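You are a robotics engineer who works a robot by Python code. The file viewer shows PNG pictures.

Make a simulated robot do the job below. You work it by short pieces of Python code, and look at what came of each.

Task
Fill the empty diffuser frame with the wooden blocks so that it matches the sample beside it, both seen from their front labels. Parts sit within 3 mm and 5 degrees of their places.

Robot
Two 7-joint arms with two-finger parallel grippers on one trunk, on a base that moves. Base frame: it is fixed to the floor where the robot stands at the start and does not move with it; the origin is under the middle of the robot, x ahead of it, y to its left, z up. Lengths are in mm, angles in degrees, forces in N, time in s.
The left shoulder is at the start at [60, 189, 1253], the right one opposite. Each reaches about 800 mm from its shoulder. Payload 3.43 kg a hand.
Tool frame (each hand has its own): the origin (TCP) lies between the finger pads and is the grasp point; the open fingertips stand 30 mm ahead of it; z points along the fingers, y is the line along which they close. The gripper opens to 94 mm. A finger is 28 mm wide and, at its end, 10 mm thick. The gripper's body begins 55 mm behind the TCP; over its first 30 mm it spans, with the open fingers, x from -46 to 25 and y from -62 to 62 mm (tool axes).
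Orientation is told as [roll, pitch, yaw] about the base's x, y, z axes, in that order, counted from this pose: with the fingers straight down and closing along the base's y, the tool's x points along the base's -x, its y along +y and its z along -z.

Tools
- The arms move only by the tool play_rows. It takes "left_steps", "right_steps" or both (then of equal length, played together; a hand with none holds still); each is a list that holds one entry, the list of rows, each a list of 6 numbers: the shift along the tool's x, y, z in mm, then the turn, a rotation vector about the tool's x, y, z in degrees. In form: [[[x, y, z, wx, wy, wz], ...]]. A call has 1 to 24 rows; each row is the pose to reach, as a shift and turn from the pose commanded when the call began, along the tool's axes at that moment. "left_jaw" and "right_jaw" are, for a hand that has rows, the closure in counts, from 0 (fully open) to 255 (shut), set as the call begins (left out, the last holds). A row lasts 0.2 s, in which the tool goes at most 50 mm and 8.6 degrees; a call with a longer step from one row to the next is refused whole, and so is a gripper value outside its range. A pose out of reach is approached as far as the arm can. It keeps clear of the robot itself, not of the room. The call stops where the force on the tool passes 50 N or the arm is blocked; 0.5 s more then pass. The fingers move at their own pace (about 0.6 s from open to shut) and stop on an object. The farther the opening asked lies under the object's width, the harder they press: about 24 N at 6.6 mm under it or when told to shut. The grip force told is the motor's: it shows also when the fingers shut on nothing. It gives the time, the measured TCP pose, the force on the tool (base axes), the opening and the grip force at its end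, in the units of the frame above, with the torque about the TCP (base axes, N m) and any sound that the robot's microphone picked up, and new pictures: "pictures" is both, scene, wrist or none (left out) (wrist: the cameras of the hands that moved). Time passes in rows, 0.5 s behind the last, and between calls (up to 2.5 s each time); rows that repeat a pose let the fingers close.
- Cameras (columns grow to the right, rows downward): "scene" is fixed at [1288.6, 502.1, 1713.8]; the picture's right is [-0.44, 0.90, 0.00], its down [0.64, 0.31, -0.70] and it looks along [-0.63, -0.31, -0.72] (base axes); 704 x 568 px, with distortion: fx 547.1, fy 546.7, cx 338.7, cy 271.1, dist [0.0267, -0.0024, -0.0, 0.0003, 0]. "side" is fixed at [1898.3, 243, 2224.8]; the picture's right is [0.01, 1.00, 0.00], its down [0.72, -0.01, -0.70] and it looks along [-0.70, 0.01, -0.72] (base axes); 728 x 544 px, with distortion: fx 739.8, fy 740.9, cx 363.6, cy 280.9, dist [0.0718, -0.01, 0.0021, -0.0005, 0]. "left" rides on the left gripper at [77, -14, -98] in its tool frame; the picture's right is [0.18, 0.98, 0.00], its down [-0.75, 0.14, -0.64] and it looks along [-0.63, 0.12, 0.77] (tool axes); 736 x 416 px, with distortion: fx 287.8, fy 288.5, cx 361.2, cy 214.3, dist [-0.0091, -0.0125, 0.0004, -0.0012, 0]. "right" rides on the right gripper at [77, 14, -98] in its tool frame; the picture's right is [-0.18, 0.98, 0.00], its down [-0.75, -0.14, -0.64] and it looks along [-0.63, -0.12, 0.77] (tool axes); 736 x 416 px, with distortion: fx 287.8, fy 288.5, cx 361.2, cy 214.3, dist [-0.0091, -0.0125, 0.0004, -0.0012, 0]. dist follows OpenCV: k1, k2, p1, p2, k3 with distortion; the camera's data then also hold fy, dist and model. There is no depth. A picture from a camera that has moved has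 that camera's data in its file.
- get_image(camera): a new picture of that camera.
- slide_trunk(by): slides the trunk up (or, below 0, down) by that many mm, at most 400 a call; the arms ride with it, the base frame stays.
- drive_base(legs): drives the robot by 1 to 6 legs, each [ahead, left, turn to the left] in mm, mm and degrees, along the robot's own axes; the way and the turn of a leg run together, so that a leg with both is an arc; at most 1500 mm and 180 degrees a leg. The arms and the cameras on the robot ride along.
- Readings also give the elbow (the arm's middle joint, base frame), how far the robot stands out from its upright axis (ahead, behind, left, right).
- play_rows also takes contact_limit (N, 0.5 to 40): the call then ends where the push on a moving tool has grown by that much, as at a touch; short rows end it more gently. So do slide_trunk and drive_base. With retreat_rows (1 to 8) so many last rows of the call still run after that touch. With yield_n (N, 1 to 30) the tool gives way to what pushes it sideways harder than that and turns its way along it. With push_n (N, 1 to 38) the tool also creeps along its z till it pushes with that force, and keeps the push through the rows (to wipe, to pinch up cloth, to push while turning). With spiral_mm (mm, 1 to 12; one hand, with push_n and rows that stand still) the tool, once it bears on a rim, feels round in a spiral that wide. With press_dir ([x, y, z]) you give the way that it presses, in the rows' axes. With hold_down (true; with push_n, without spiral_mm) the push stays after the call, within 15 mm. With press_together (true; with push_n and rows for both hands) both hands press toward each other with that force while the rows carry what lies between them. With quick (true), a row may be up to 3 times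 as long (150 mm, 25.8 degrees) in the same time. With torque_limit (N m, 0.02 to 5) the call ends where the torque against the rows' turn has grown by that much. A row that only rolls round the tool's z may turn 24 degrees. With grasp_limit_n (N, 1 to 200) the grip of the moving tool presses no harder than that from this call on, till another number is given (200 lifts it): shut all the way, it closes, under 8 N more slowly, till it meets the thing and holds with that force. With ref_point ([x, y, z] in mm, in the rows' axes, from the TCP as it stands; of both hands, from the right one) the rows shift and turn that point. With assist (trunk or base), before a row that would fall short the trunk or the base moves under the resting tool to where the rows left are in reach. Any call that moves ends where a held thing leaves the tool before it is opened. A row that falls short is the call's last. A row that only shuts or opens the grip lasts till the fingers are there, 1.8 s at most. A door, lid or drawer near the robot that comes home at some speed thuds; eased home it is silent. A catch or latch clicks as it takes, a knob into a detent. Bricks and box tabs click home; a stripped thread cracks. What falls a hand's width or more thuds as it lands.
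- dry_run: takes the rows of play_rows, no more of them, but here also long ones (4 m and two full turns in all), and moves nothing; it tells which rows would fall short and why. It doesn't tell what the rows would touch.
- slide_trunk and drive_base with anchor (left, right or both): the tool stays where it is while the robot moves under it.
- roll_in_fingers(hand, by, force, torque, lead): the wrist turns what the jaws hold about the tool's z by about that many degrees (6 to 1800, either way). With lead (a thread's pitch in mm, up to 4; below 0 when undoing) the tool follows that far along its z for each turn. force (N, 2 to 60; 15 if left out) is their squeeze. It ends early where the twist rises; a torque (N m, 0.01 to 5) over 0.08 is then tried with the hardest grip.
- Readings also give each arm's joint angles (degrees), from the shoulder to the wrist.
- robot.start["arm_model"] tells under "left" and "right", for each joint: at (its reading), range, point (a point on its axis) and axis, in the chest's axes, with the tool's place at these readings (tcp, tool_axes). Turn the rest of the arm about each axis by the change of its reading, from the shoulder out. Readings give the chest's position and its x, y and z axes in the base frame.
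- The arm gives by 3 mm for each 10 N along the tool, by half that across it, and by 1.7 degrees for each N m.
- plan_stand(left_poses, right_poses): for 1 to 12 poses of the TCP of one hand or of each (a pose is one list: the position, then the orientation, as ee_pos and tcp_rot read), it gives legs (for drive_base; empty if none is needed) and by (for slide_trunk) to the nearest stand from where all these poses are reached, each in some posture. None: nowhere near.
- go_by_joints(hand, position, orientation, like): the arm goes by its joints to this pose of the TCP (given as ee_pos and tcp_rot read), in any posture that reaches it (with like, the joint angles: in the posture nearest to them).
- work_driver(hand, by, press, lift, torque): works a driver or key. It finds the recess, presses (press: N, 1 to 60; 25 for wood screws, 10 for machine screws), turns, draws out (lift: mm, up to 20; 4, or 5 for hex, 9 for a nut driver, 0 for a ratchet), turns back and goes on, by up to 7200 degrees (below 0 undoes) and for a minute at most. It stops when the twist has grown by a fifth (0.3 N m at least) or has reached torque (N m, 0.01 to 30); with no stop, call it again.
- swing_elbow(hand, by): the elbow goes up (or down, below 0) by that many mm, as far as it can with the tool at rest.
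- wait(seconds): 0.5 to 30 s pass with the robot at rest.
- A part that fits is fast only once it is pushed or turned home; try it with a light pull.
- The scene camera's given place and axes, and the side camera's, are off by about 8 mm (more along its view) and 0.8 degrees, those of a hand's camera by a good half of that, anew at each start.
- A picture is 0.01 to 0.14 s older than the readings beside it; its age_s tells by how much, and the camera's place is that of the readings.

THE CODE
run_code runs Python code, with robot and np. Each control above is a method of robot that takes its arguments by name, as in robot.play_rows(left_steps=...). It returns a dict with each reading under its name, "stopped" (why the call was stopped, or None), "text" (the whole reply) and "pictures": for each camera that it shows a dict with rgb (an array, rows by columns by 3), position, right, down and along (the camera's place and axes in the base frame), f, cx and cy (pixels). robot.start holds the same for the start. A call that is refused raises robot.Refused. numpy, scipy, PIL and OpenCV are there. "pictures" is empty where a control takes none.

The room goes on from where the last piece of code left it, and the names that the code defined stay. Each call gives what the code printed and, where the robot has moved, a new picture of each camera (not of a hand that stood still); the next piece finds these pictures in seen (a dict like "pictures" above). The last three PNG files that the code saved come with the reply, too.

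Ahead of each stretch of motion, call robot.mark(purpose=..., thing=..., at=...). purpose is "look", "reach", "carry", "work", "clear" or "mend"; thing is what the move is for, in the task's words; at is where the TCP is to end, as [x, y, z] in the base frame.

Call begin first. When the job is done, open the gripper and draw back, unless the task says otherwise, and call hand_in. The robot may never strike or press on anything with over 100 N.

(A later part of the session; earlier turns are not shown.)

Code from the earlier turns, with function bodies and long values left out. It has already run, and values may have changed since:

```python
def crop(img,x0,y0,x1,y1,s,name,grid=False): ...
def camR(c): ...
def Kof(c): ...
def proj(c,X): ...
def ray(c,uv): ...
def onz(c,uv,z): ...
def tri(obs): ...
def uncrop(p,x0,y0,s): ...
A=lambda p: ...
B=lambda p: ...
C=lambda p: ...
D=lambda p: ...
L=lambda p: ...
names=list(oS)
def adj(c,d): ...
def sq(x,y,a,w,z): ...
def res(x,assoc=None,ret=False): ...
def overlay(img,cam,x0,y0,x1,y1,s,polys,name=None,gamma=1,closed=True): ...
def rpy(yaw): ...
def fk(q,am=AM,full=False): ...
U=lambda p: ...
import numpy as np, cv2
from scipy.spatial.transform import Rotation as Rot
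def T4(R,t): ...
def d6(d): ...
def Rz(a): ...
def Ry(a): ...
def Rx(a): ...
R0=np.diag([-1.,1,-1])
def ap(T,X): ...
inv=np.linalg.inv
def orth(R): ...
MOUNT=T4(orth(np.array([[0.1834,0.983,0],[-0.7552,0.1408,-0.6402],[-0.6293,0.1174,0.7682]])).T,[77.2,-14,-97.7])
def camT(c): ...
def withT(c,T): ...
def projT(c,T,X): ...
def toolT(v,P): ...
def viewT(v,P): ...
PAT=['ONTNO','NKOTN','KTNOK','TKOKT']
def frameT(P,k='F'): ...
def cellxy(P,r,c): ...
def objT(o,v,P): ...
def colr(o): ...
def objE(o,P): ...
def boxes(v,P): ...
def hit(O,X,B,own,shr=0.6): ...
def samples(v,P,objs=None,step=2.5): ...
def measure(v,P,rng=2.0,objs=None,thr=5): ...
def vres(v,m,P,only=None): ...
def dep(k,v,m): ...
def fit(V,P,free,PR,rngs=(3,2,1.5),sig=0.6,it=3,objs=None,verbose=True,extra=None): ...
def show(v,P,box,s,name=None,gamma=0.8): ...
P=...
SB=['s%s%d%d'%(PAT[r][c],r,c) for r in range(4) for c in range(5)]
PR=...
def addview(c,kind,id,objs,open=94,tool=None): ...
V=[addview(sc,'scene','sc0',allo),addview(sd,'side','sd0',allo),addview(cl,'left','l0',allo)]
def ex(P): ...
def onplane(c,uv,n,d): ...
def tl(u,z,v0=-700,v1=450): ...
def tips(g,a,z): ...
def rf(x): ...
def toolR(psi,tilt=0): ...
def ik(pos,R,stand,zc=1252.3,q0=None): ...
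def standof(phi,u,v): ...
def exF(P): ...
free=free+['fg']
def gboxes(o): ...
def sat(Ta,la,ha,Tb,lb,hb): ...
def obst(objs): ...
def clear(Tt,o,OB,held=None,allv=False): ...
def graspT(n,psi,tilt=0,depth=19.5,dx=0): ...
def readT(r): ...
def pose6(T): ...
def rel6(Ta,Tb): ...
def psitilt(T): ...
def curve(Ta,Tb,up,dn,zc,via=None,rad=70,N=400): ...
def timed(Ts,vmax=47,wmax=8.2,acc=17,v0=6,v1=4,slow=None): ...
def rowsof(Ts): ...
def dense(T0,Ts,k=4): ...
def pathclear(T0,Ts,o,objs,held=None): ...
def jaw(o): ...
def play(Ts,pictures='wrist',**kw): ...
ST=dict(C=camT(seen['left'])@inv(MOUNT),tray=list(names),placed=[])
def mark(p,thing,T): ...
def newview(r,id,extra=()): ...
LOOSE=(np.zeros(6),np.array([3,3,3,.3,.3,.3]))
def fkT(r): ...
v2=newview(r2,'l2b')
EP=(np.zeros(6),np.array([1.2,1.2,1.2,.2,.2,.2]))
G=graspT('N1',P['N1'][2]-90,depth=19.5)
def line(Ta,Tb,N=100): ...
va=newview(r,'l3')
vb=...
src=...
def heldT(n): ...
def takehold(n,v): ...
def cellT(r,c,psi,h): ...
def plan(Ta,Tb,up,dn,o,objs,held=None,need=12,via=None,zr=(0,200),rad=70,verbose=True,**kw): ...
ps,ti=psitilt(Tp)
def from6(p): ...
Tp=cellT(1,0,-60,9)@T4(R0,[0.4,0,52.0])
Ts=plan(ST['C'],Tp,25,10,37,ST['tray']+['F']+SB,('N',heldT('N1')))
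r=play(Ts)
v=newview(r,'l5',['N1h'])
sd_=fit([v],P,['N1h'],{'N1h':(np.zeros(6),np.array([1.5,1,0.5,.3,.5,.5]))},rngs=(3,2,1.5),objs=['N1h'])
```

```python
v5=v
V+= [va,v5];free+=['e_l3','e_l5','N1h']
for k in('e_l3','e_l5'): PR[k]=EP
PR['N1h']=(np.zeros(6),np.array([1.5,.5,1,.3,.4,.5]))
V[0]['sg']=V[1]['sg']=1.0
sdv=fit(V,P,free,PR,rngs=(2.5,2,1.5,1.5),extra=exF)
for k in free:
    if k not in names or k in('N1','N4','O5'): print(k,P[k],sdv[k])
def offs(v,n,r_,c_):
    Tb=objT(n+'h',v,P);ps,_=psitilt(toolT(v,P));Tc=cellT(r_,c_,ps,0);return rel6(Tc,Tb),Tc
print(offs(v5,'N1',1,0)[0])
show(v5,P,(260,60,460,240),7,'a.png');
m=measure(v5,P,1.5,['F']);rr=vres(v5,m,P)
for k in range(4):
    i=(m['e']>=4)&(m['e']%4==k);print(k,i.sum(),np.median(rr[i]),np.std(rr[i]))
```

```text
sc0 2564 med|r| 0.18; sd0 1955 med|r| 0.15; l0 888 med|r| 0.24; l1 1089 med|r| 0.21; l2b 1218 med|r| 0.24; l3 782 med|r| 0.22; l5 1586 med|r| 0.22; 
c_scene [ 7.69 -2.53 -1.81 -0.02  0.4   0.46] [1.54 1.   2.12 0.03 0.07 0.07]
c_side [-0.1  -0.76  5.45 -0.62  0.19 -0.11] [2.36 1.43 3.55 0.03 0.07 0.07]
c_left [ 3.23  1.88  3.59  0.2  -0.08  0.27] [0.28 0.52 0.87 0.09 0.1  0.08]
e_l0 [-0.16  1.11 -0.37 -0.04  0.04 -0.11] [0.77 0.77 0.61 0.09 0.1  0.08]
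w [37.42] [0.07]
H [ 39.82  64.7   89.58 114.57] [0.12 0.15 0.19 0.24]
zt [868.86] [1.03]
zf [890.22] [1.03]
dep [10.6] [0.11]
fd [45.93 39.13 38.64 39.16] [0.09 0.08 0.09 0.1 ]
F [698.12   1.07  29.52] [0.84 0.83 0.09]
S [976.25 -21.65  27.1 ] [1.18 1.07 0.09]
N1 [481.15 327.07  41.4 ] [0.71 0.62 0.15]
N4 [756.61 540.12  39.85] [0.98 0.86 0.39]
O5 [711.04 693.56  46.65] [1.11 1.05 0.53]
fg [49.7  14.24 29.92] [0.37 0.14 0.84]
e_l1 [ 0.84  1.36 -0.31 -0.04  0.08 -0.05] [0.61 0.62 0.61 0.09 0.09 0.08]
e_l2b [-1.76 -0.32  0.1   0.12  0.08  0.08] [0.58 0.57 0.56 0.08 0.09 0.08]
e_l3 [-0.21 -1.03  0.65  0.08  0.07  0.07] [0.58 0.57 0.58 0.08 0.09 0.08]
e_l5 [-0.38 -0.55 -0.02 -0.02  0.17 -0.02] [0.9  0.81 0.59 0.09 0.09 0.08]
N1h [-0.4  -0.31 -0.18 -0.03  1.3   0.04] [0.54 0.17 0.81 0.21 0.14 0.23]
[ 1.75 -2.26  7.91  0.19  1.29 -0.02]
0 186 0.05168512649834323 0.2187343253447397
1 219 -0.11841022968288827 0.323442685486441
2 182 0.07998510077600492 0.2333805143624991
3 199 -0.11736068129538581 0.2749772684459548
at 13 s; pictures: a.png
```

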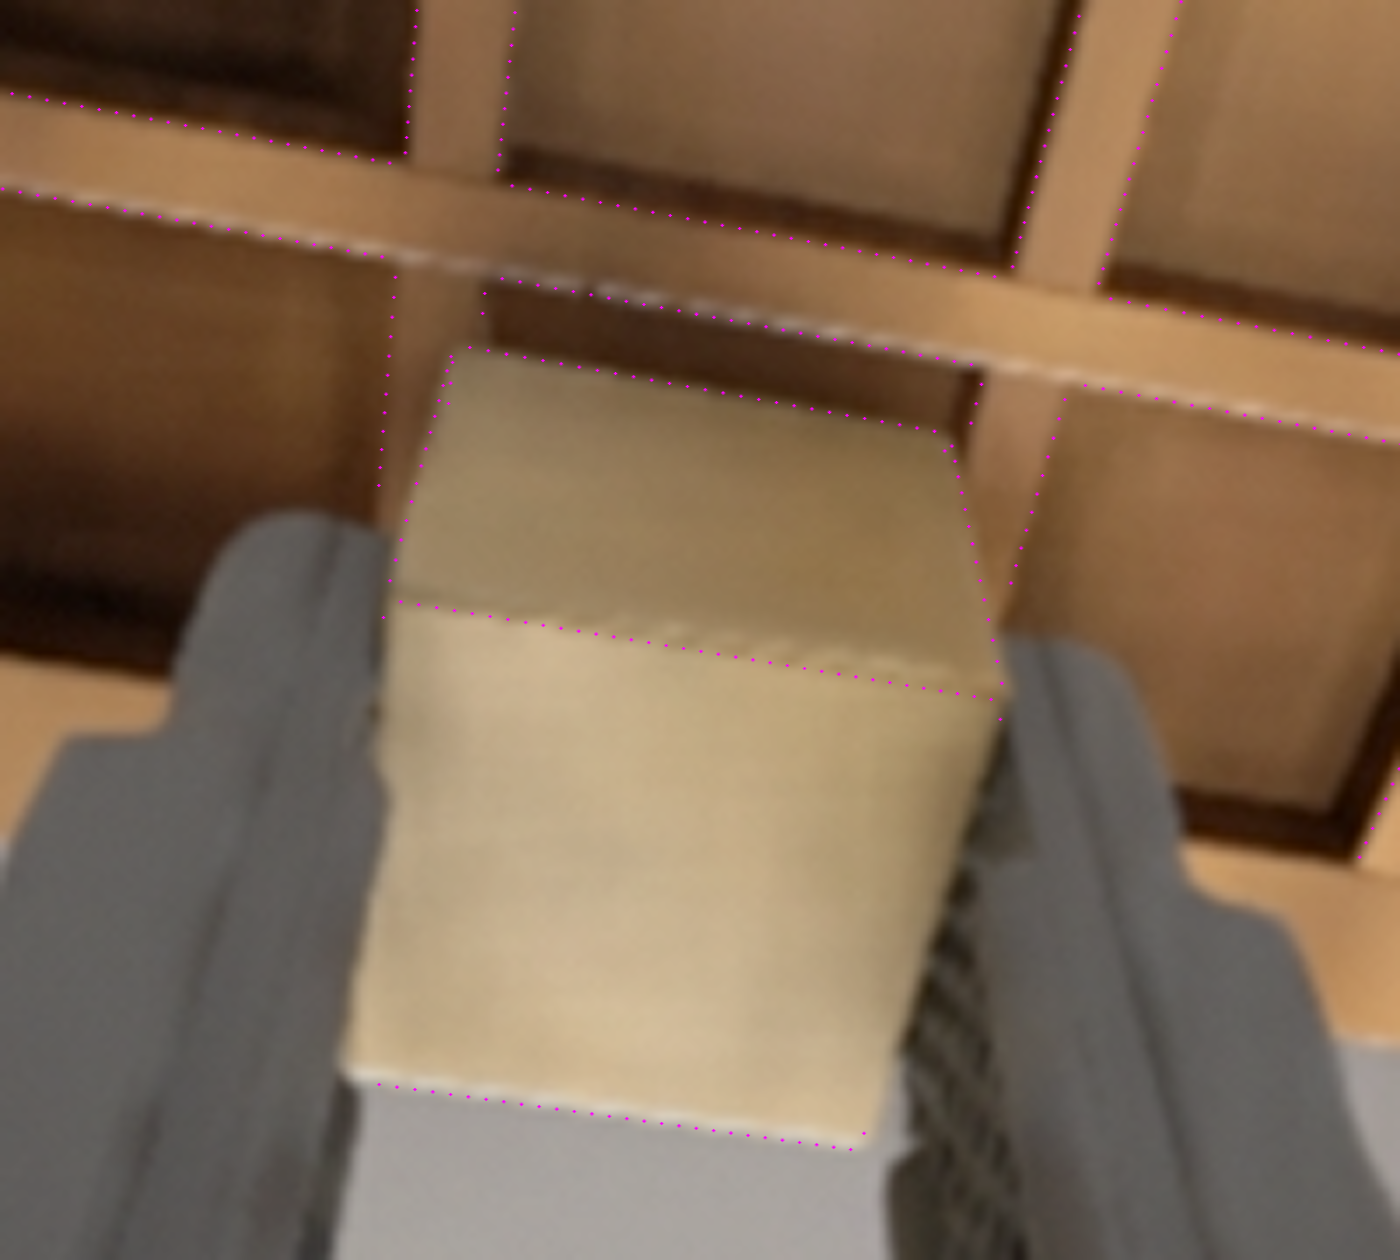

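```python
src4=r'''
_NS=np.array([[0,-1,0],[1,0,0],[0,1,0],[-1,0,0.]]);_Z=np.array([0,0,1.])
EN=np.array([(_NS[i],_Z) for i in range(4)]+[(_NS[i-1],_NS[i]) for i in range(4)]+[(_NS[i],-_Z) for i in range(4)])
_measure0=measure
def measure(v,P,rng=2.0,objs=None,thr=5):
    m=_measure0(v,P,rng,objs,thr)
    if m is None: return m
    m['dl']=np.zeros((len(m['t']),3));O=viewT(v,P)[:3,3]
    for o,i in m['grp'].items():
        if o in('F','S'):
            m['w'][i[m['e'][i]<4]]*=0.5;continue
        E=objE(o,P)[m['e'][i]];t=m['t'][i,None];X=E[:,0]*(1-t)+E[:,1]*t
        d=ap(inv(objT(o,v,P)),O)-X;n1,n2=EN[m['e'][i],0],EN[m['e'][i],1]
        a=(d*n1).sum(1);b=(d*n2).sum(1);cre=(a>0)&(b>0)
        # silhouette: the chamfer's corner that stands out most
        dl=np.where((np.abs(a)>np.abs(b))[:,None],-n1,-n2)
        dl[cre]=-(n1+n2)[cre]/2;m['dl'][i]=dl
        w=np.where(cre,0.25,1.0)
        if o[-1]!='h': w=w*np.where(m['e'][i]>=8,0.3,1)
        m['w'][i]*=w
    return m
def vres(v,m,P,only=None):
    Tc=viewT(v,P);X=np.zeros((len(m['t']),3))
    for o,i in m['grp'].items():
        E=objE(o,P)[m['e'][i]];t=m['t'][i,None];X[i]=ap(objT(o,v,P),E[:,0]*(1-t)+E[:,1]*t+m['dl'][i]*P['w'][1])
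    return ((projT(v['cam'],Tc,X)-m['q'])*m['n']).sum(1)
'''
exec(src);exec(src4)
P['w']=np.array([38.,0.8]);PR['w']=(np.array([38.,0.9]),np.array([1,0.3]))
V[0]['sg']=V[1]['sg']=1.3
PR['N1h']=(np.zeros(6),np.array([1.5,.5,1,.3,.3,.5]))
sdv=fit(V,P,free,PR,rngs=(2,1.5,1.5),extra=exF)
for k in free:
    if k not in names or k in('N1','N4','O5'): print(k,P[k],sdv[k])
print(offs(v5,'N1',1,0)[0])
```

```text
sc0 2569 med|r| 0.17; sd0 1950 med|r| 0.14; l0 886 med|r| 0.23; l1 1086 med|r| 0.20; l2b 1210 med|r| 0.23; l3 792 med|r| 0.21; l5 1562 med|r| 0.20; 
c_scene [ 8.25 -2.67 -1.85 -0.04  0.38  0.45] [1.66 1.14 2.13 0.04 0.08 0.07]
c_side [ 0.03 -1.45  4.85 -0.65  0.19 -0.14] [2.56 1.84 3.58 0.05 0.08 0.07]
c_left [2.92 1.69 4.18 0.22 0.03 0.31] [0.28 0.52 0.88 0.09 0.1  0.08]
e_l0 [ 0.42  0.99 -0.46  0.01 -0.08 -0.05] [0.78 0.77 0.64 0.09 0.11 0.08]
w [37.55  0.22] [0.09 0.07]
H [ 39.74  64.72  89.64 114.48] [0.17 0.19 0.23 0.28]
zt [868.9] [1.03]
zf [889.72] [1.05]
dep [10.25] [0.17]
fd [45.91 39.14 38.67 39.2 ] [0.09 0.08 0.1  0.12]
F [698.12   1.03  29.54] [0.85 0.83 0.09]
S [976.35 -21.56  27.11] [1.19 1.07 0.1 ]
N1 [481.54 327.38  41.18] [0.72 0.62 0.16]
N4 [756.68 540.35  40.3 ] [1.   0.88 0.57]
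O5 [711.17 693.62  46.64] [1.17 1.07 0.97]
fg [49.57 14.2  30.16] [0.37 0.14 0.84]
e_l1 [ 0.96  1.11 -0.71  0.    0.08 -0.03] [0.63 0.64 0.62 0.09 0.1  0.08]
e_l2b [-2.08 -0.06  0.49  0.01  0.09  0.04] [0.58 0.58 0.57 0.09 0.09 0.08]
e_l3 [-0.47 -0.49  0.78  0.03 -0.01  0.05] [0.58 0.58 0.59 0.09 0.09 0.08]
e_l5 [-0.2  -0.61 -0.03 -0.01  0.12 -0.02] [0.9  0.82 0.61 0.09 0.09 0.08]
N1h [-0.38 -0.3   0.1  -0.03  0.16 -0.04] [0.54 0.17 0.81 0.2  0.24 0.24]
[ 1.62 -2.33  8.7   0.18  0.11 -0.12]
at 13 s; pictures: none, as the robot has not moved
```

```python
def corr(v,n,r_,c_,h):
    """new commanded pose that brings the held block's foot to height h over the cell's rim (keeps tilt)"""
    d,Tc=offs(v,n,r_,c_);Tb=objT(n+'h',v,P);Tt=toolT(v,P)
    Rw=Rz(-d[5]);goal=ap(Tc,[0,0,h]);Tn=T4(Rw@Tt[:3,:3],goal+Rw@(Tt[:3,3]-Tb[:3,3]))
    return ST['C']@inv(Tt)@Tn
cnt=[6]
def look(r,n=None,objs=None,rngs=(5,3,2,1.5),e0=None):
    id='l%d'%cnt[0];cnt[0]+=1
    v=newview(r,id,[n+'h'] if n else [])
    if e0 is not None: P['e_'+id][:]=e0
    st=[o for o in v['objs'] if o[-1]!='h']
    sd_=fit([v],P,['e_'+id],{'e_'+id:LOOSE},rngs=rngs,objs=objs or st,verbose=False)
    m=measure(v,P,1.5,objs or st);v['q']=np.median(np.abs(vres(v,m,P)));v['sd']=sd_['e_'+id]
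    print(id,'n',len(m['t']),'med %.2f'%v['q'],'e',P['e_'+id],'sd',v['sd'][:3],'tool',pose6(toolT(v,P)))
    return v
T1_=corr(v5,'N1',1,0,3);print(rel6(ST['C'],T1_))
r=play([T1_]);v=look(r,'N1');print(offs(v,'N1',1,0)[0])
```

```text
[ 1.6   2.33  5.71  0.    0.   -0.12]
t 13.8 stop: None | at [722.7 -90.1 945.    0.2   0.1 -60.7] | err [ 0.31 -1.46  0.64  0.07 -0.01 -0.16] | F [0.5, 0.9, -0.9] open 36.9 24.2
   > left joints allow a turn about the tool's z of: [140.0, -190.0]
l6 n 1434 med 0.21 e [ 0.36 -0.33  1.02  0.05  0.17 -0.01] sd [0.05 0.03 0.06] tool [724.08 -90.86 944.71   0.01   0.15 -60.55]
[ 0.27 -0.05  2.84  0.19  0.1  -0.13]
at 14 s; pictures: scene, left, side
```

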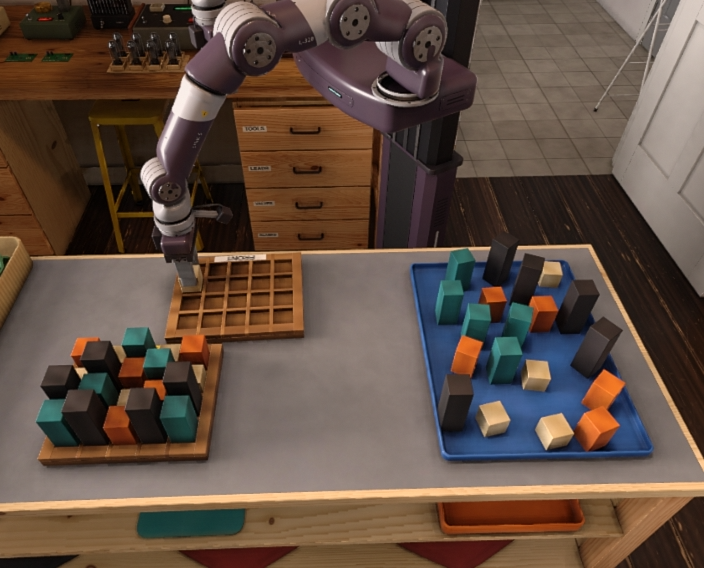

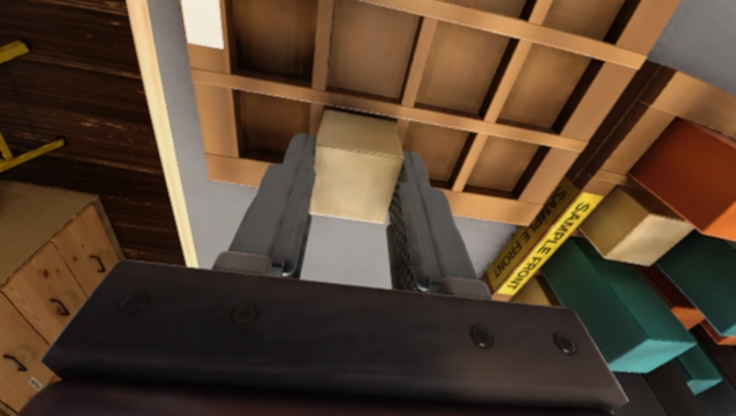

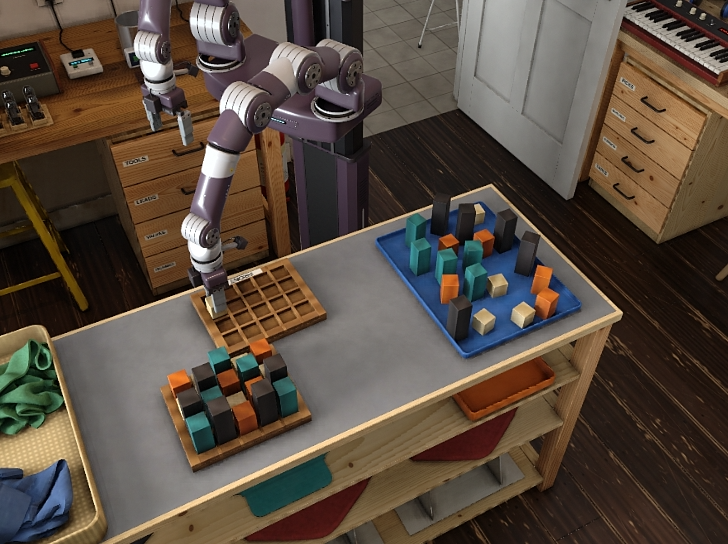

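```python
Ts=[corr(v,'N1',1,0,h) for h in(-1,-5,-8,-10,-11.5,-12.5)]
r=play(Ts,contact_limit=5);v=look(r,'N1');print(offs(v,'N1',1,0)[0],r['left_wrist_torque'])
show(v,P,(260,60,460,240),5,'a.png');
```

```text
t 15.6 stop: stopped in row 6 (left hand): the force on the tool changed by as much as was asked; the commanded pose now lies on the row's line, as far along as the tool got | at [722.6 -90.  932.    0.3   0.  -60.4] | err [-1.35  0.19  4.1   0.24  0.01 -0.17] | F [0.3, 0.4, 0.3] open 36.9 23.9
   > left joints allow a turn about the tool's z of: [140.0, -190.0]
   > stopped in row 6 (left hand): the force on the tool changed by as much as was asked; the commanded pose now lies on the row's line, as far along as the tool got
l7 n 1367 med 0.22 e [-1.21 -0.39  1.74  0.13  0.11  0.06] sd [0.04 0.03 0.05] tool [723.07 -90.39 932.11   0.11   0.12 -60.51]
[-0.61 -0.6  -9.77  0.28  0.06 -0.09] [0.0, -0.04, 0.0]
at 16 s; pictures: scene, left, side, a.png
```

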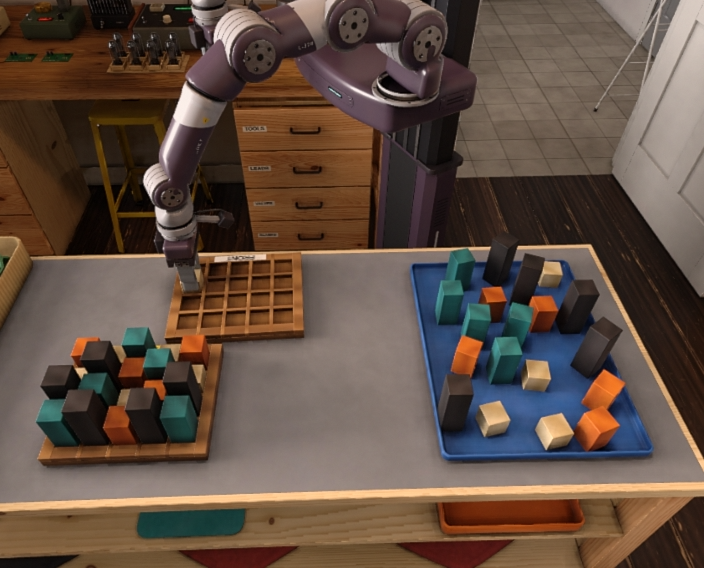

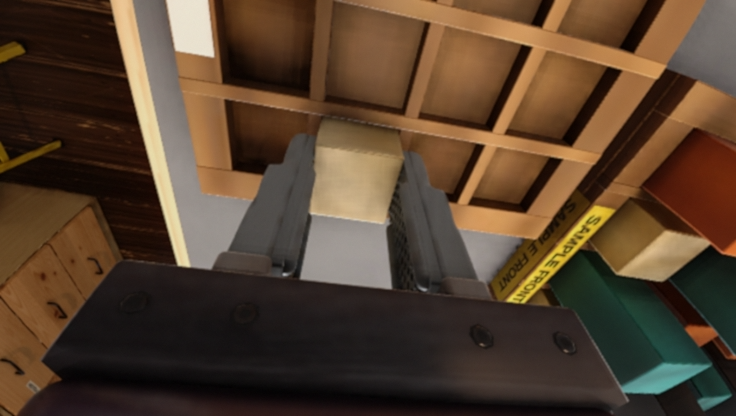

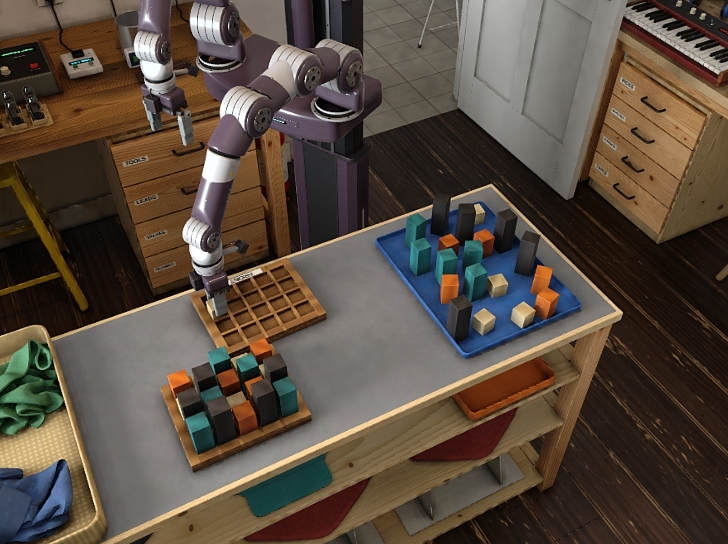

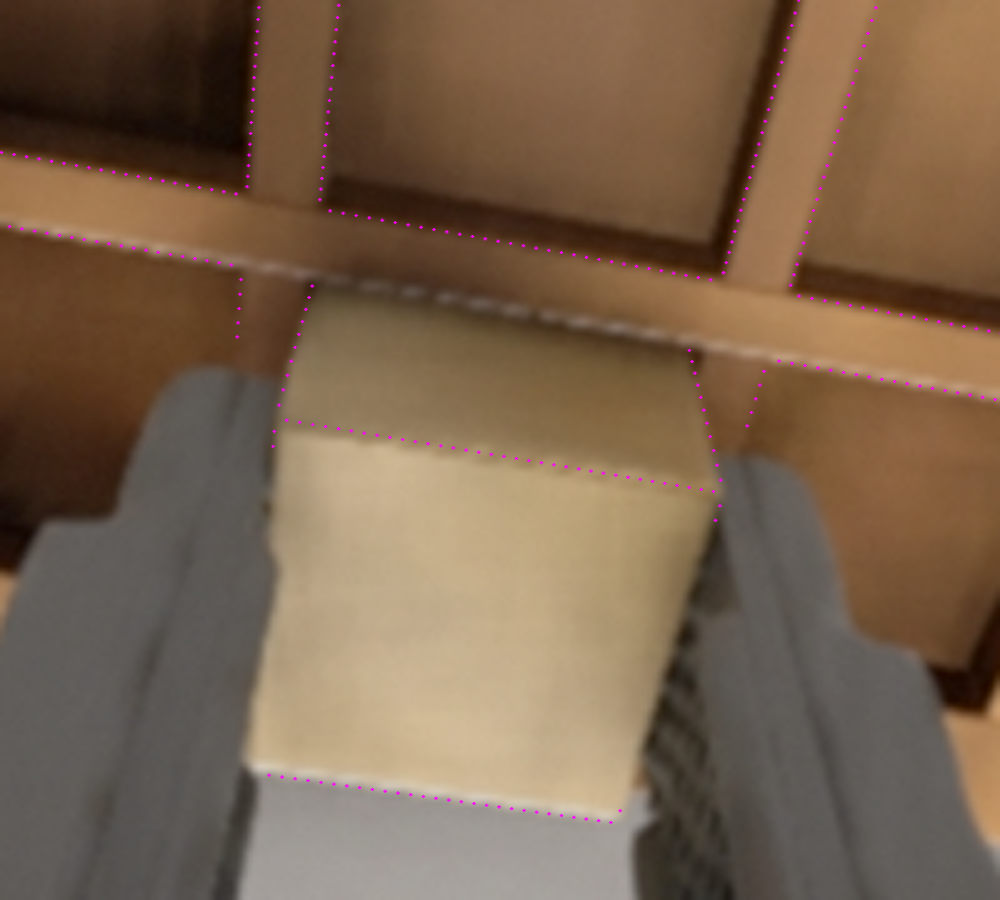

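```python
LOG=[];CELL={}
def sync(v,wp=1.0,wr=0.35):
    """pull my book-keeping of the commanded pose toward what the picture shows"""
    a=pose6(ST['C']);b=pose6(toolT(v,P));d=b-a;d[5]=(d[5]+180)%360-180
    ST['C']=from6(a+d*np.r_[[wp]*3,[wr]*3]);return d
def release(n,r_,c_,v):
    Tb=objT(n+'h',v,P);yaw=np.degrees(np.arctan2(Tb[1,0],Tb[0,0]))
    mark('clear','wooden block',ST['C'])
    r=play([ST['C']],left_jaw=jaw(48))
    P[n+'p']=np.array([Tb[0,3],Tb[1,3],yaw]);ST['placed'].append(n+'p');CELL[n]=(r_,c_)
    assert PAT[r_][c_]==n[0]
    v=look(r);sync(v);return v
NM=dict(N='plain',O='orange',T='teal',K='black')
def world(): return ST['tray']+ST['placed']+['F']+SB
def reach(n,psi,tilt=0,hover=0,depth=19.5,dx=0,via=None,go=True,need=12):
    psi=P[n][2]+90*np.round((psi-P[n][2])/90)
    G=graspT(n,psi,tilt,depth,dx);ST['G']=(n,psi,tilt,depth,dx);Hv=G.copy();Hv[2,3]+=hover
    print('grasp room',clear(G,48.4,obst([o for o in world() if o!=n]),allv=True)[:2])
    Ts=plan(ST['C'],Hv,28,max(32-hover,8),48.4,world(),via=via,need=need,v1=3)
    if len(Ts)>24: print('too long');return None
    t=robot.dry_run(left_steps=[rowsof(Ts)])['text']
    if t!='every row is in reach' or not go: print(t);return None
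    mark('reach','wooden block (%s)'%NM[n[0]],G)
    r=play(Ts);v=look(r);print('off aim',rel6(Hv,toolT(v,P)));ST['v']=v;return v
ST['C']=from6(np.r_[pose6(toolT(v,P))[:3],pose6(Ts[-1])[3:]])
v=release('N1',1,0,v)
v=reach('N3',-71,hover=35)
if v: show(v,P,(0,0,736,416),2,'a.png')
```

```text
t 16.1 stop: None | at [722.1 -90.  932.    0.2   0.1 -60.4] | err [-0.85  1.21  1.76  0.22  0.06 -0.17] | F [0.4, 0.9, -0.5] open 48.1 0.1
   > left joints allow a turn about the tool's z of: [140.0, -190.0]
l8 n 1496 med 0.23 e [-1.24 -0.39  1.83  0.11  0.12  0.06] sd [0.04 0.02 0.05] tool [722.5  -90.44 932.04   0.11   0.18 -60.51]
grasp room [(np.float64(15.606221237604771), 'T4', 'body'), (np.float64(15.606221237604771), 'T5', 'body')]
plan up 28 down 23 rows 20 ends 5.1 12
t 21.0 stop: None | at [641.7 589.5 953.7   0.   -0.1 -71.8] | err [ 1.06  1.48 -0.62 -0.01 -0.17 -0.1 ] | F [0.7, 0.2, 0.0] open 48.1 0.1
   > left joints allow a turn about the tool's z of: [50.0, -290.0]
l9 n 1137 med 0.37 e [ 0.09 -0.94  0.65  0.02 -0.19 -0.03] sd [0.03 0.04 0.03] tool [639.68 589.   952.88  -0.02  -0.35 -71.68]
off aim [ 1.15  0.53  1.27  0.02 -0.35  0.07]
at 21 s; pictures: scene, left, side, a.png
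```

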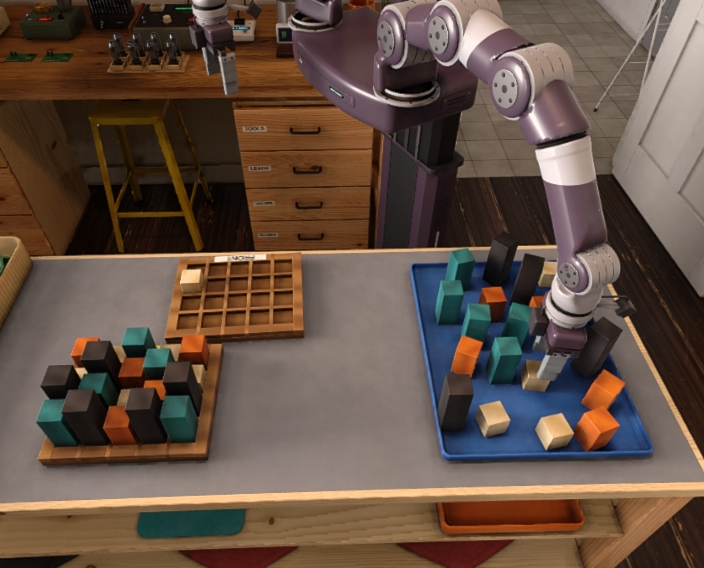

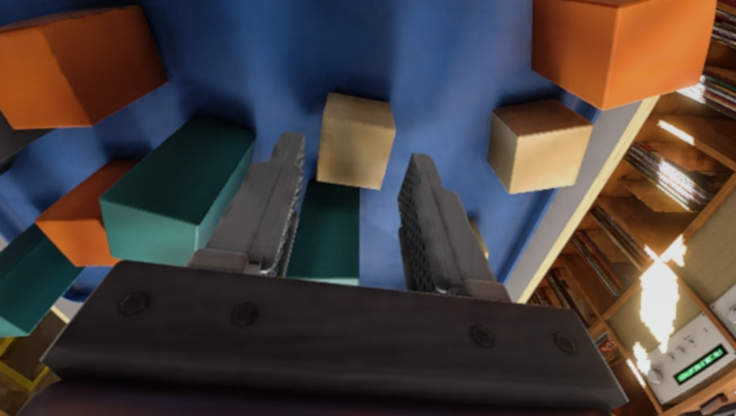

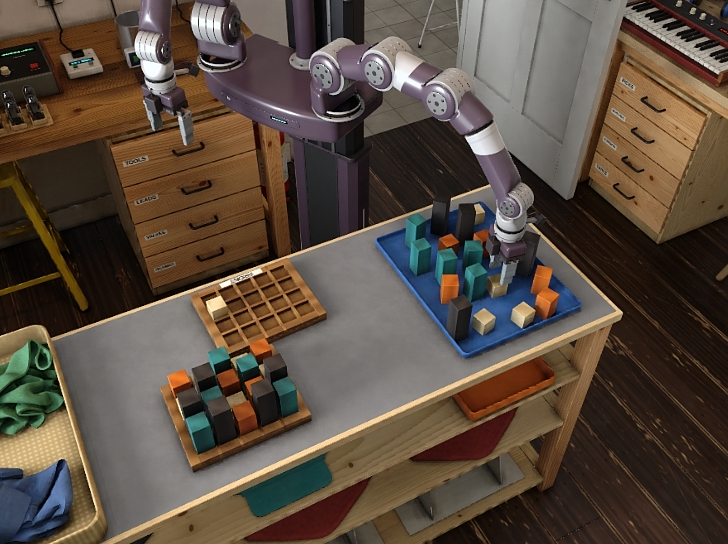

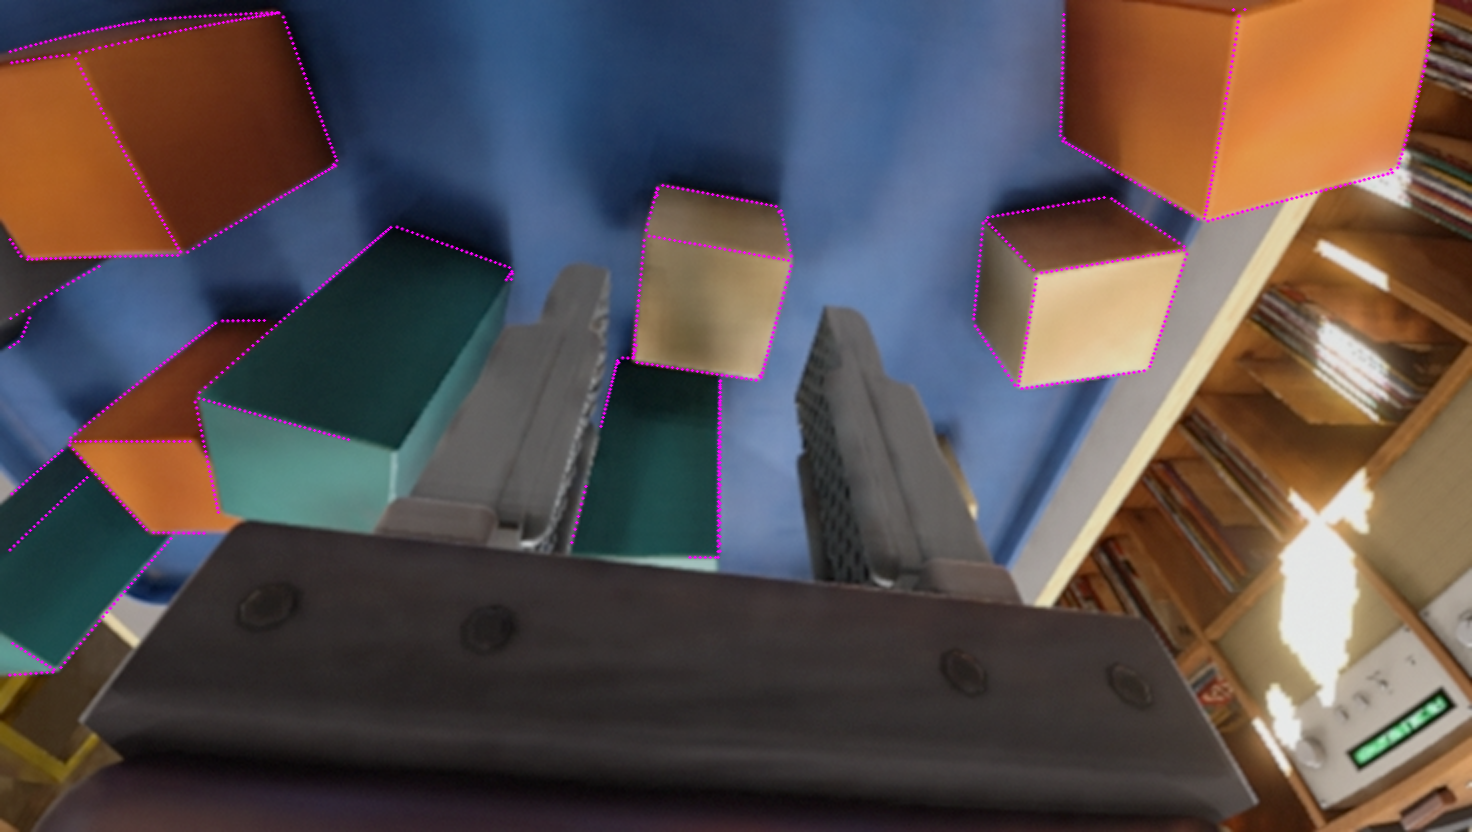

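```python
def addfit(vs,show_=('c_left','w','H','zt','zf','dep','fd','F')):
    for v in vs:
        V.append(v);k='e_'+v['id'];free.append(k);PR[k]=EP
        for o in v['objs']:
            if o[-1]=='p' and o not in free: free.append(o);PR[o]=(P[o].copy(),np.array([1,1,1.5]))
    sdv=fit(V,P,free,PR,rngs=(2,1.5),extra=exF,it=2)
    print('; '.join('%s %s'%(k,P[k]) for k in show_))
def descend(v):
    sync(v);G=graspT(*ST['G']);Tt=toolT(v,P)
    Gc=G.copy();Gc[:3,:3]=ST['C'][:3,:3];Gc[:3,:3]=Rz(psitilt(G)[0]-psitilt(Tt)[0])@Gc[:3,:3]
    r=play(timed(line(ST['C'],Gc),acc=12));v=look(r);print('off aim',rel6(G,toolT(v,P)));return v
def grip(v):
    n=ST['G'][0]
    r=play([ST['C']],left_jaw=255)
    assert r['stopped'] is None and 35<r['left_opening']<39
    oth=[o for o in world() if o!=n]
    v2=look(r,objs=oth) if True else None
    if v2['sd'][:3].max()>0.3: print('weak view; keep pose from before');P['e_'+v2['id']]=rel6(camT(v2['cam'])@inv(MOUNT),toolT(v,P))
    takehold(n,v2);sync(v2);return v2
def takehold(n,v):
    Tt=toolT(v,P);ps,_=psitilt(Tt);Tb=objT(n,v,P)
    Tb[:3,:3]=Rz(ps);Hh=inv(Tt)@Tb;Hh[1,3]=-0.3
    P['_h'+n+'h']=Hh;P[n+'h']=np.zeros(6)
    if n in ST['tray']: ST['tray'].remove(n)
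    v['objs']=[o for o in v['objs'] if o!=n]+[n+'h']
    PR[n+'h']=(np.zeros(6),np.array([1.,.5,0.3,.25,.25,.3]))
    sd_=fit([v],P,[n+'h'],PR,rngs=(3,2,1.5),objs=[n+'h'],verbose=False)
    print('held',n,P[n+'h'],'bottom in tool',heldT(n)[:3,3])
def carry(n,r_,c_,psi,h=6,via=None,go=True,up=25,need=12):
    Hh=heldT(n);Tp=cellT(r_,c_,psi,h)@inv(Hh)
    if abs(ST['G'][2])<1 and False: pass
    # keep the hand's roll level; the block's lean about the closing line is taken out
    ps,ti=psitilt(Tp);R=toolR(ps,ti);Tp=T4(R,cellT(r_,c_,psi,h)[:3,3]-R@Hh[:3,3])
    Tend=Tp.copy();Tend[2,3]-=h+10
    print('room when seated',clear(Tend,48.4,obst(ST['placed']+SB),allv=True)[:2],'tilt %.1f'%ti)
    Ts=plan(ST['C'],Tp,up,10,37,world(),(n[0],Hh),via=via,need=need,v1=3)
    if len(Ts)>24: print('too long');return None
    t=robot.dry_run(left_steps=[rowsof(Ts)])['text']
    if t!='every row is in reach' or not go: print(t);return None
    mark('carry','wooden block (%s) to the empty frame'%NM[n[0]],Tend)
    r=play(Ts);ST['cell']=(n,r_,c_)
    return lookheld(r)
def lookheld(r,refit=True):
    n,r_,c_=ST['cell'];v=look(r,n)
    if refit:
        old=P[n+'h'].copy();fit([v],P,[n+'h'],PR,rngs=(2.5,1.5,1.5),objs=[n+'h'],verbose=False);print('in hand',old,'->',P[n+'h'])
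    print('OFFSET',offs(v,n,r_,c_)[0]);ST['v']=v;return v
addfit([v])
v=descend(v);v=grip(v)
v=carry('N3',0,1,-60)
if v: show(v,P,(130,0,610,300),3,'a.png')
```

```text
sc0 2566 med|r| 0.17; sd0 1953 med|r| 0.14; l0 886 med|r| 0.24; l1 1085 med|r| 0.20; l2b 1207 med|r| 0.25; l3 801 med|r| 0.24; l5 1561 med|r| 0.20; l9 1155 med|r| 0.28; 
c_left [2.96 1.58 4.27 0.17 0.01 0.31]; w [37.6   0.25]; H [ 39.7   64.67  89.58 114.46]; zt [868.96]; zf [889.81]; dep [10.19]; fd [45.92 39.14 38.66 39.2 ]; F [698.23   0.95  29.51]
t 22.0 stop: None | at [641.6 588.8 921.5  -0.1  -0.1 -71.8] | err [ 2.86  0.3   0.45 -0.13 -0.13 -0.09] | F [-0.1, 0.6, 1.1] open 48.1 0.1
   > left joints allow a turn about the tool's z of: [50.0, -290.0]
l10 n 938 med 0.32 e [ 0.18 -1.69  0.13 -0.02 -0.11  0.1 ] sd [0.02 0.03 0.03] tool [641.08 587.7  919.48  -0.1   -0.36 -71.74]
off aim [-0.44  1.12 -0.32  0.1  -0.36  0.13]
t 22.6 stop: None | at [641.7 588.7 921.5  -0.1  -0.1 -71.8] | err [ 2.99  0.14  0.46 -0.17 -0.14 -0.1 ] | F [0.7, -0.1, 0.4] open 36.6 23.9
   > left joints allow a turn about the tool's z of: [50.0, -290.0]
l11 n 855 med 0.41 e [ 0.21 -1.96  0.09 -0.06 -0.07  0.06] sd [0.02 0.06 0.03] tool [640.95 587.5  919.54  -0.1   -0.33 -71.7 ]
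held N3 [-0.17 -0.16  0.23 -0.17  0.09  0.1 ] bottom in tool [ 1.06 -0.46 50.34]
room when seated [(np.float64(9.586530095341548), 'N1p', 'fin')] tilt 0.4
plan up 85 down 10 rows 20 ends 12 6.0
t 27.1 stop: None | at [661.1 -73.8 946.6   0.2  -0.5 -60.7] | err [-0.02 -0.88 -0.1   0.14 -0.04 -0.07] | F [0.2, 0.1, -0.4] open 36.6 24.4
   > left joints allow a turn about the tool's z of: [150.0, -190.0]
l12 n 1621 med 0.20 e [-0.38 -0.38  0.64  0.09  0.09  0.04] sd [0.04 0.03 0.07] tool [661.49 -74.73 945.42   0.04  -0.38 -60.69]
in hand [-0.17 -0.16  0.23 -0.17  0.09  0.1 ] -> [-0.28 -0.01  0.32 -0.13  0.31  0.15]
OFFSET [ 1.   -0.64  5.34  0.02  0.27 -0.05]
at 27 s; pictures: scene, left, side, a.png
```

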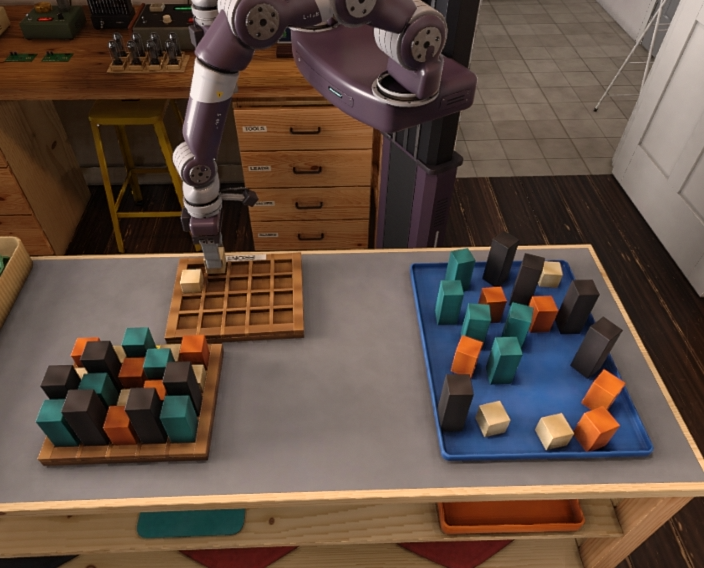

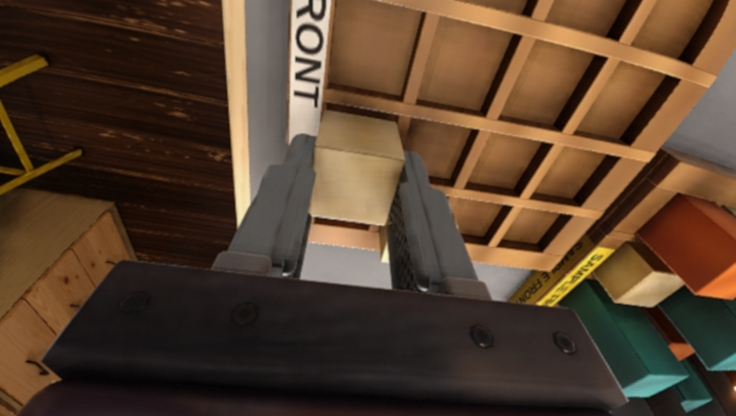

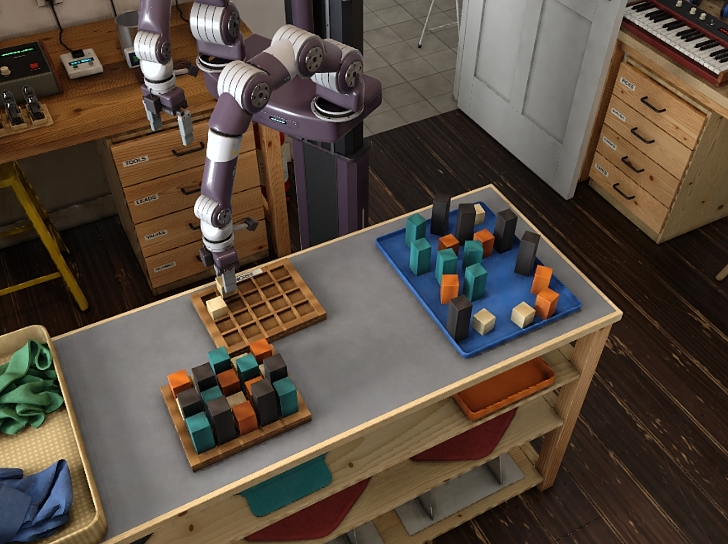

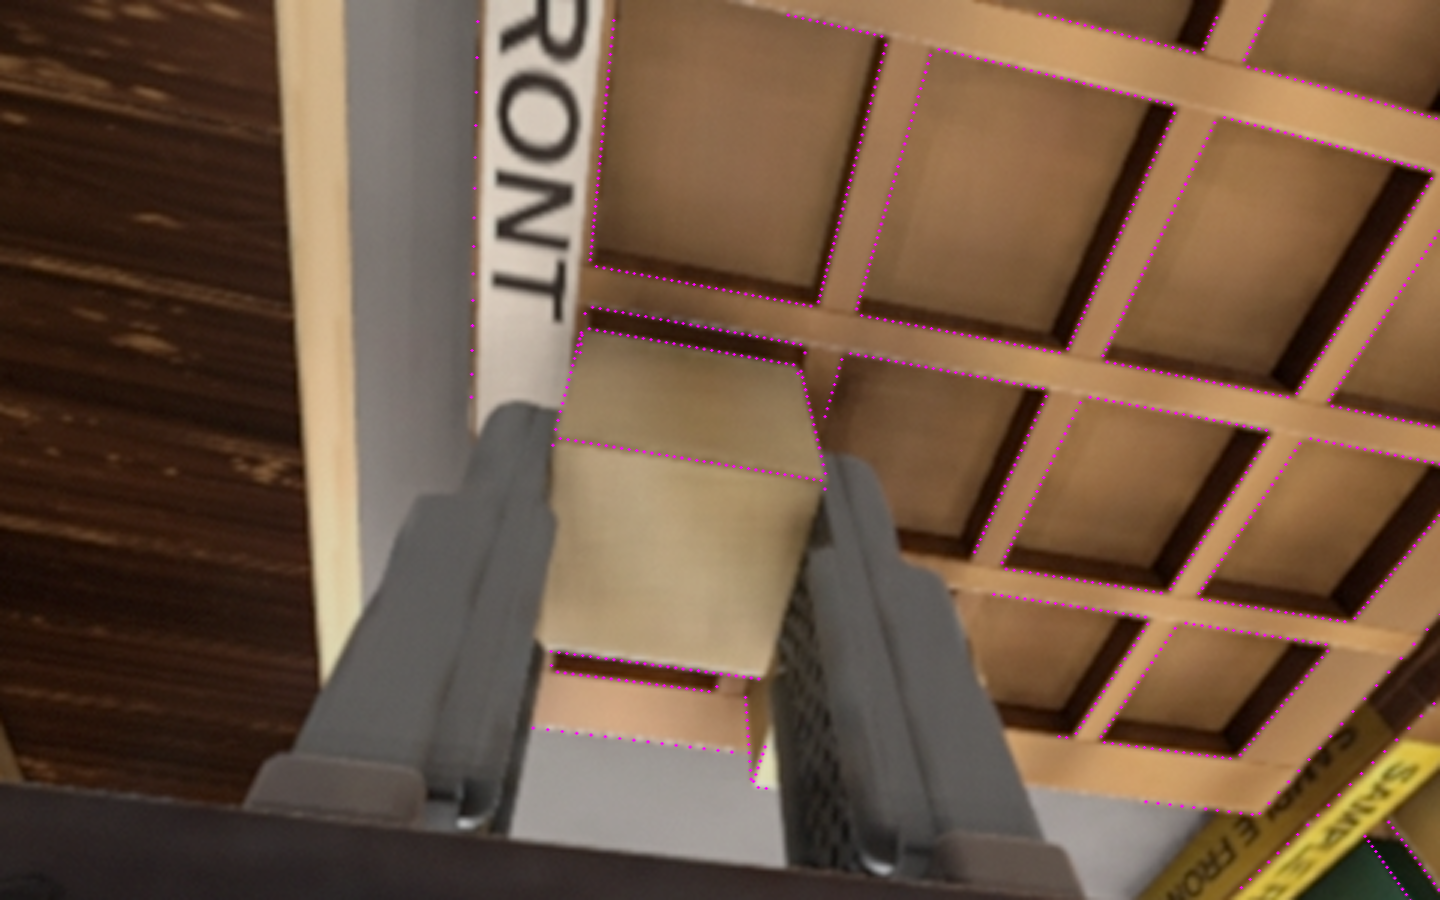

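```python
def insert(v,hs=(3.5,1,-2,-6,-9.5,-11.5,-12.8),lim=5,bias=(0,0)):
    n,r_,c_=ST['cell'];h0=offs(v,n,r_,c_)[0][2]
    hs=[h for h in hs if h<h0-0.3]
    Ts=[corr(v,n,r_,c_,h) for h in hs];Tc=offs(v,n,r_,c_)[1]
    for T in Ts: T[:3,3]+=Tc[:3,:3]@[bias[0],bias[1],0]
    r=play(Ts,contact_limit=lim);v2=lookheld(r,refit=False);d=offs(v2,n,r_,c_)[0]
    ST['C']=from6(np.r_[pose6(toolT(v2,P))[:3],pose6(Ts[-1])[3:]])
    ST['seated']=bool(d[2]<-8.5 and np.abs(d[:2]).max()<2.0);LOG.append((n,r_,c_,d))
    print('SEATED' if ST['seated'] else 'NOT SEATED',r['left_wrist_torque']);return v2
v=insert(v)
show(v,P,(260,60,460,240),5,'a.png');
```

```text
t 29.1 stop: stopped in row 7 (left hand): the force on the tool changed by as much as was asked; the commanded pose now lies on the row's line, as far along as the tool got | at [661.5 -72.6 931.    0.1  -0.2 -60.7] | err [ 0.15 -1.08  3.24  0.18  0.12 -0.13] | F [-0.2, 3.4, 0.2] open 36.6 24.3
   > left joints allow a turn about the tool's z of: [150.0, -190.0]
   > stopped in row 7 (left hand): the force on the tool changed by as much as was asked; the commanded pose now lies on the row's line, as far along as the tool got
l13 n 1558 med 0.19 e [-0.41 -0.41  1.37  0.06  0.11 -0.  ] sd [0.03 0.03 0.06] tool [661.7  -73.8  929.89   0.12  -0.19 -60.65]
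OFFSET [  0.14   0.07 -10.19   0.09   0.45  -0.01]
SEATED [0.14, 0.03, 0.01]
at 29 s; pictures: scene, left, side, a.png
```

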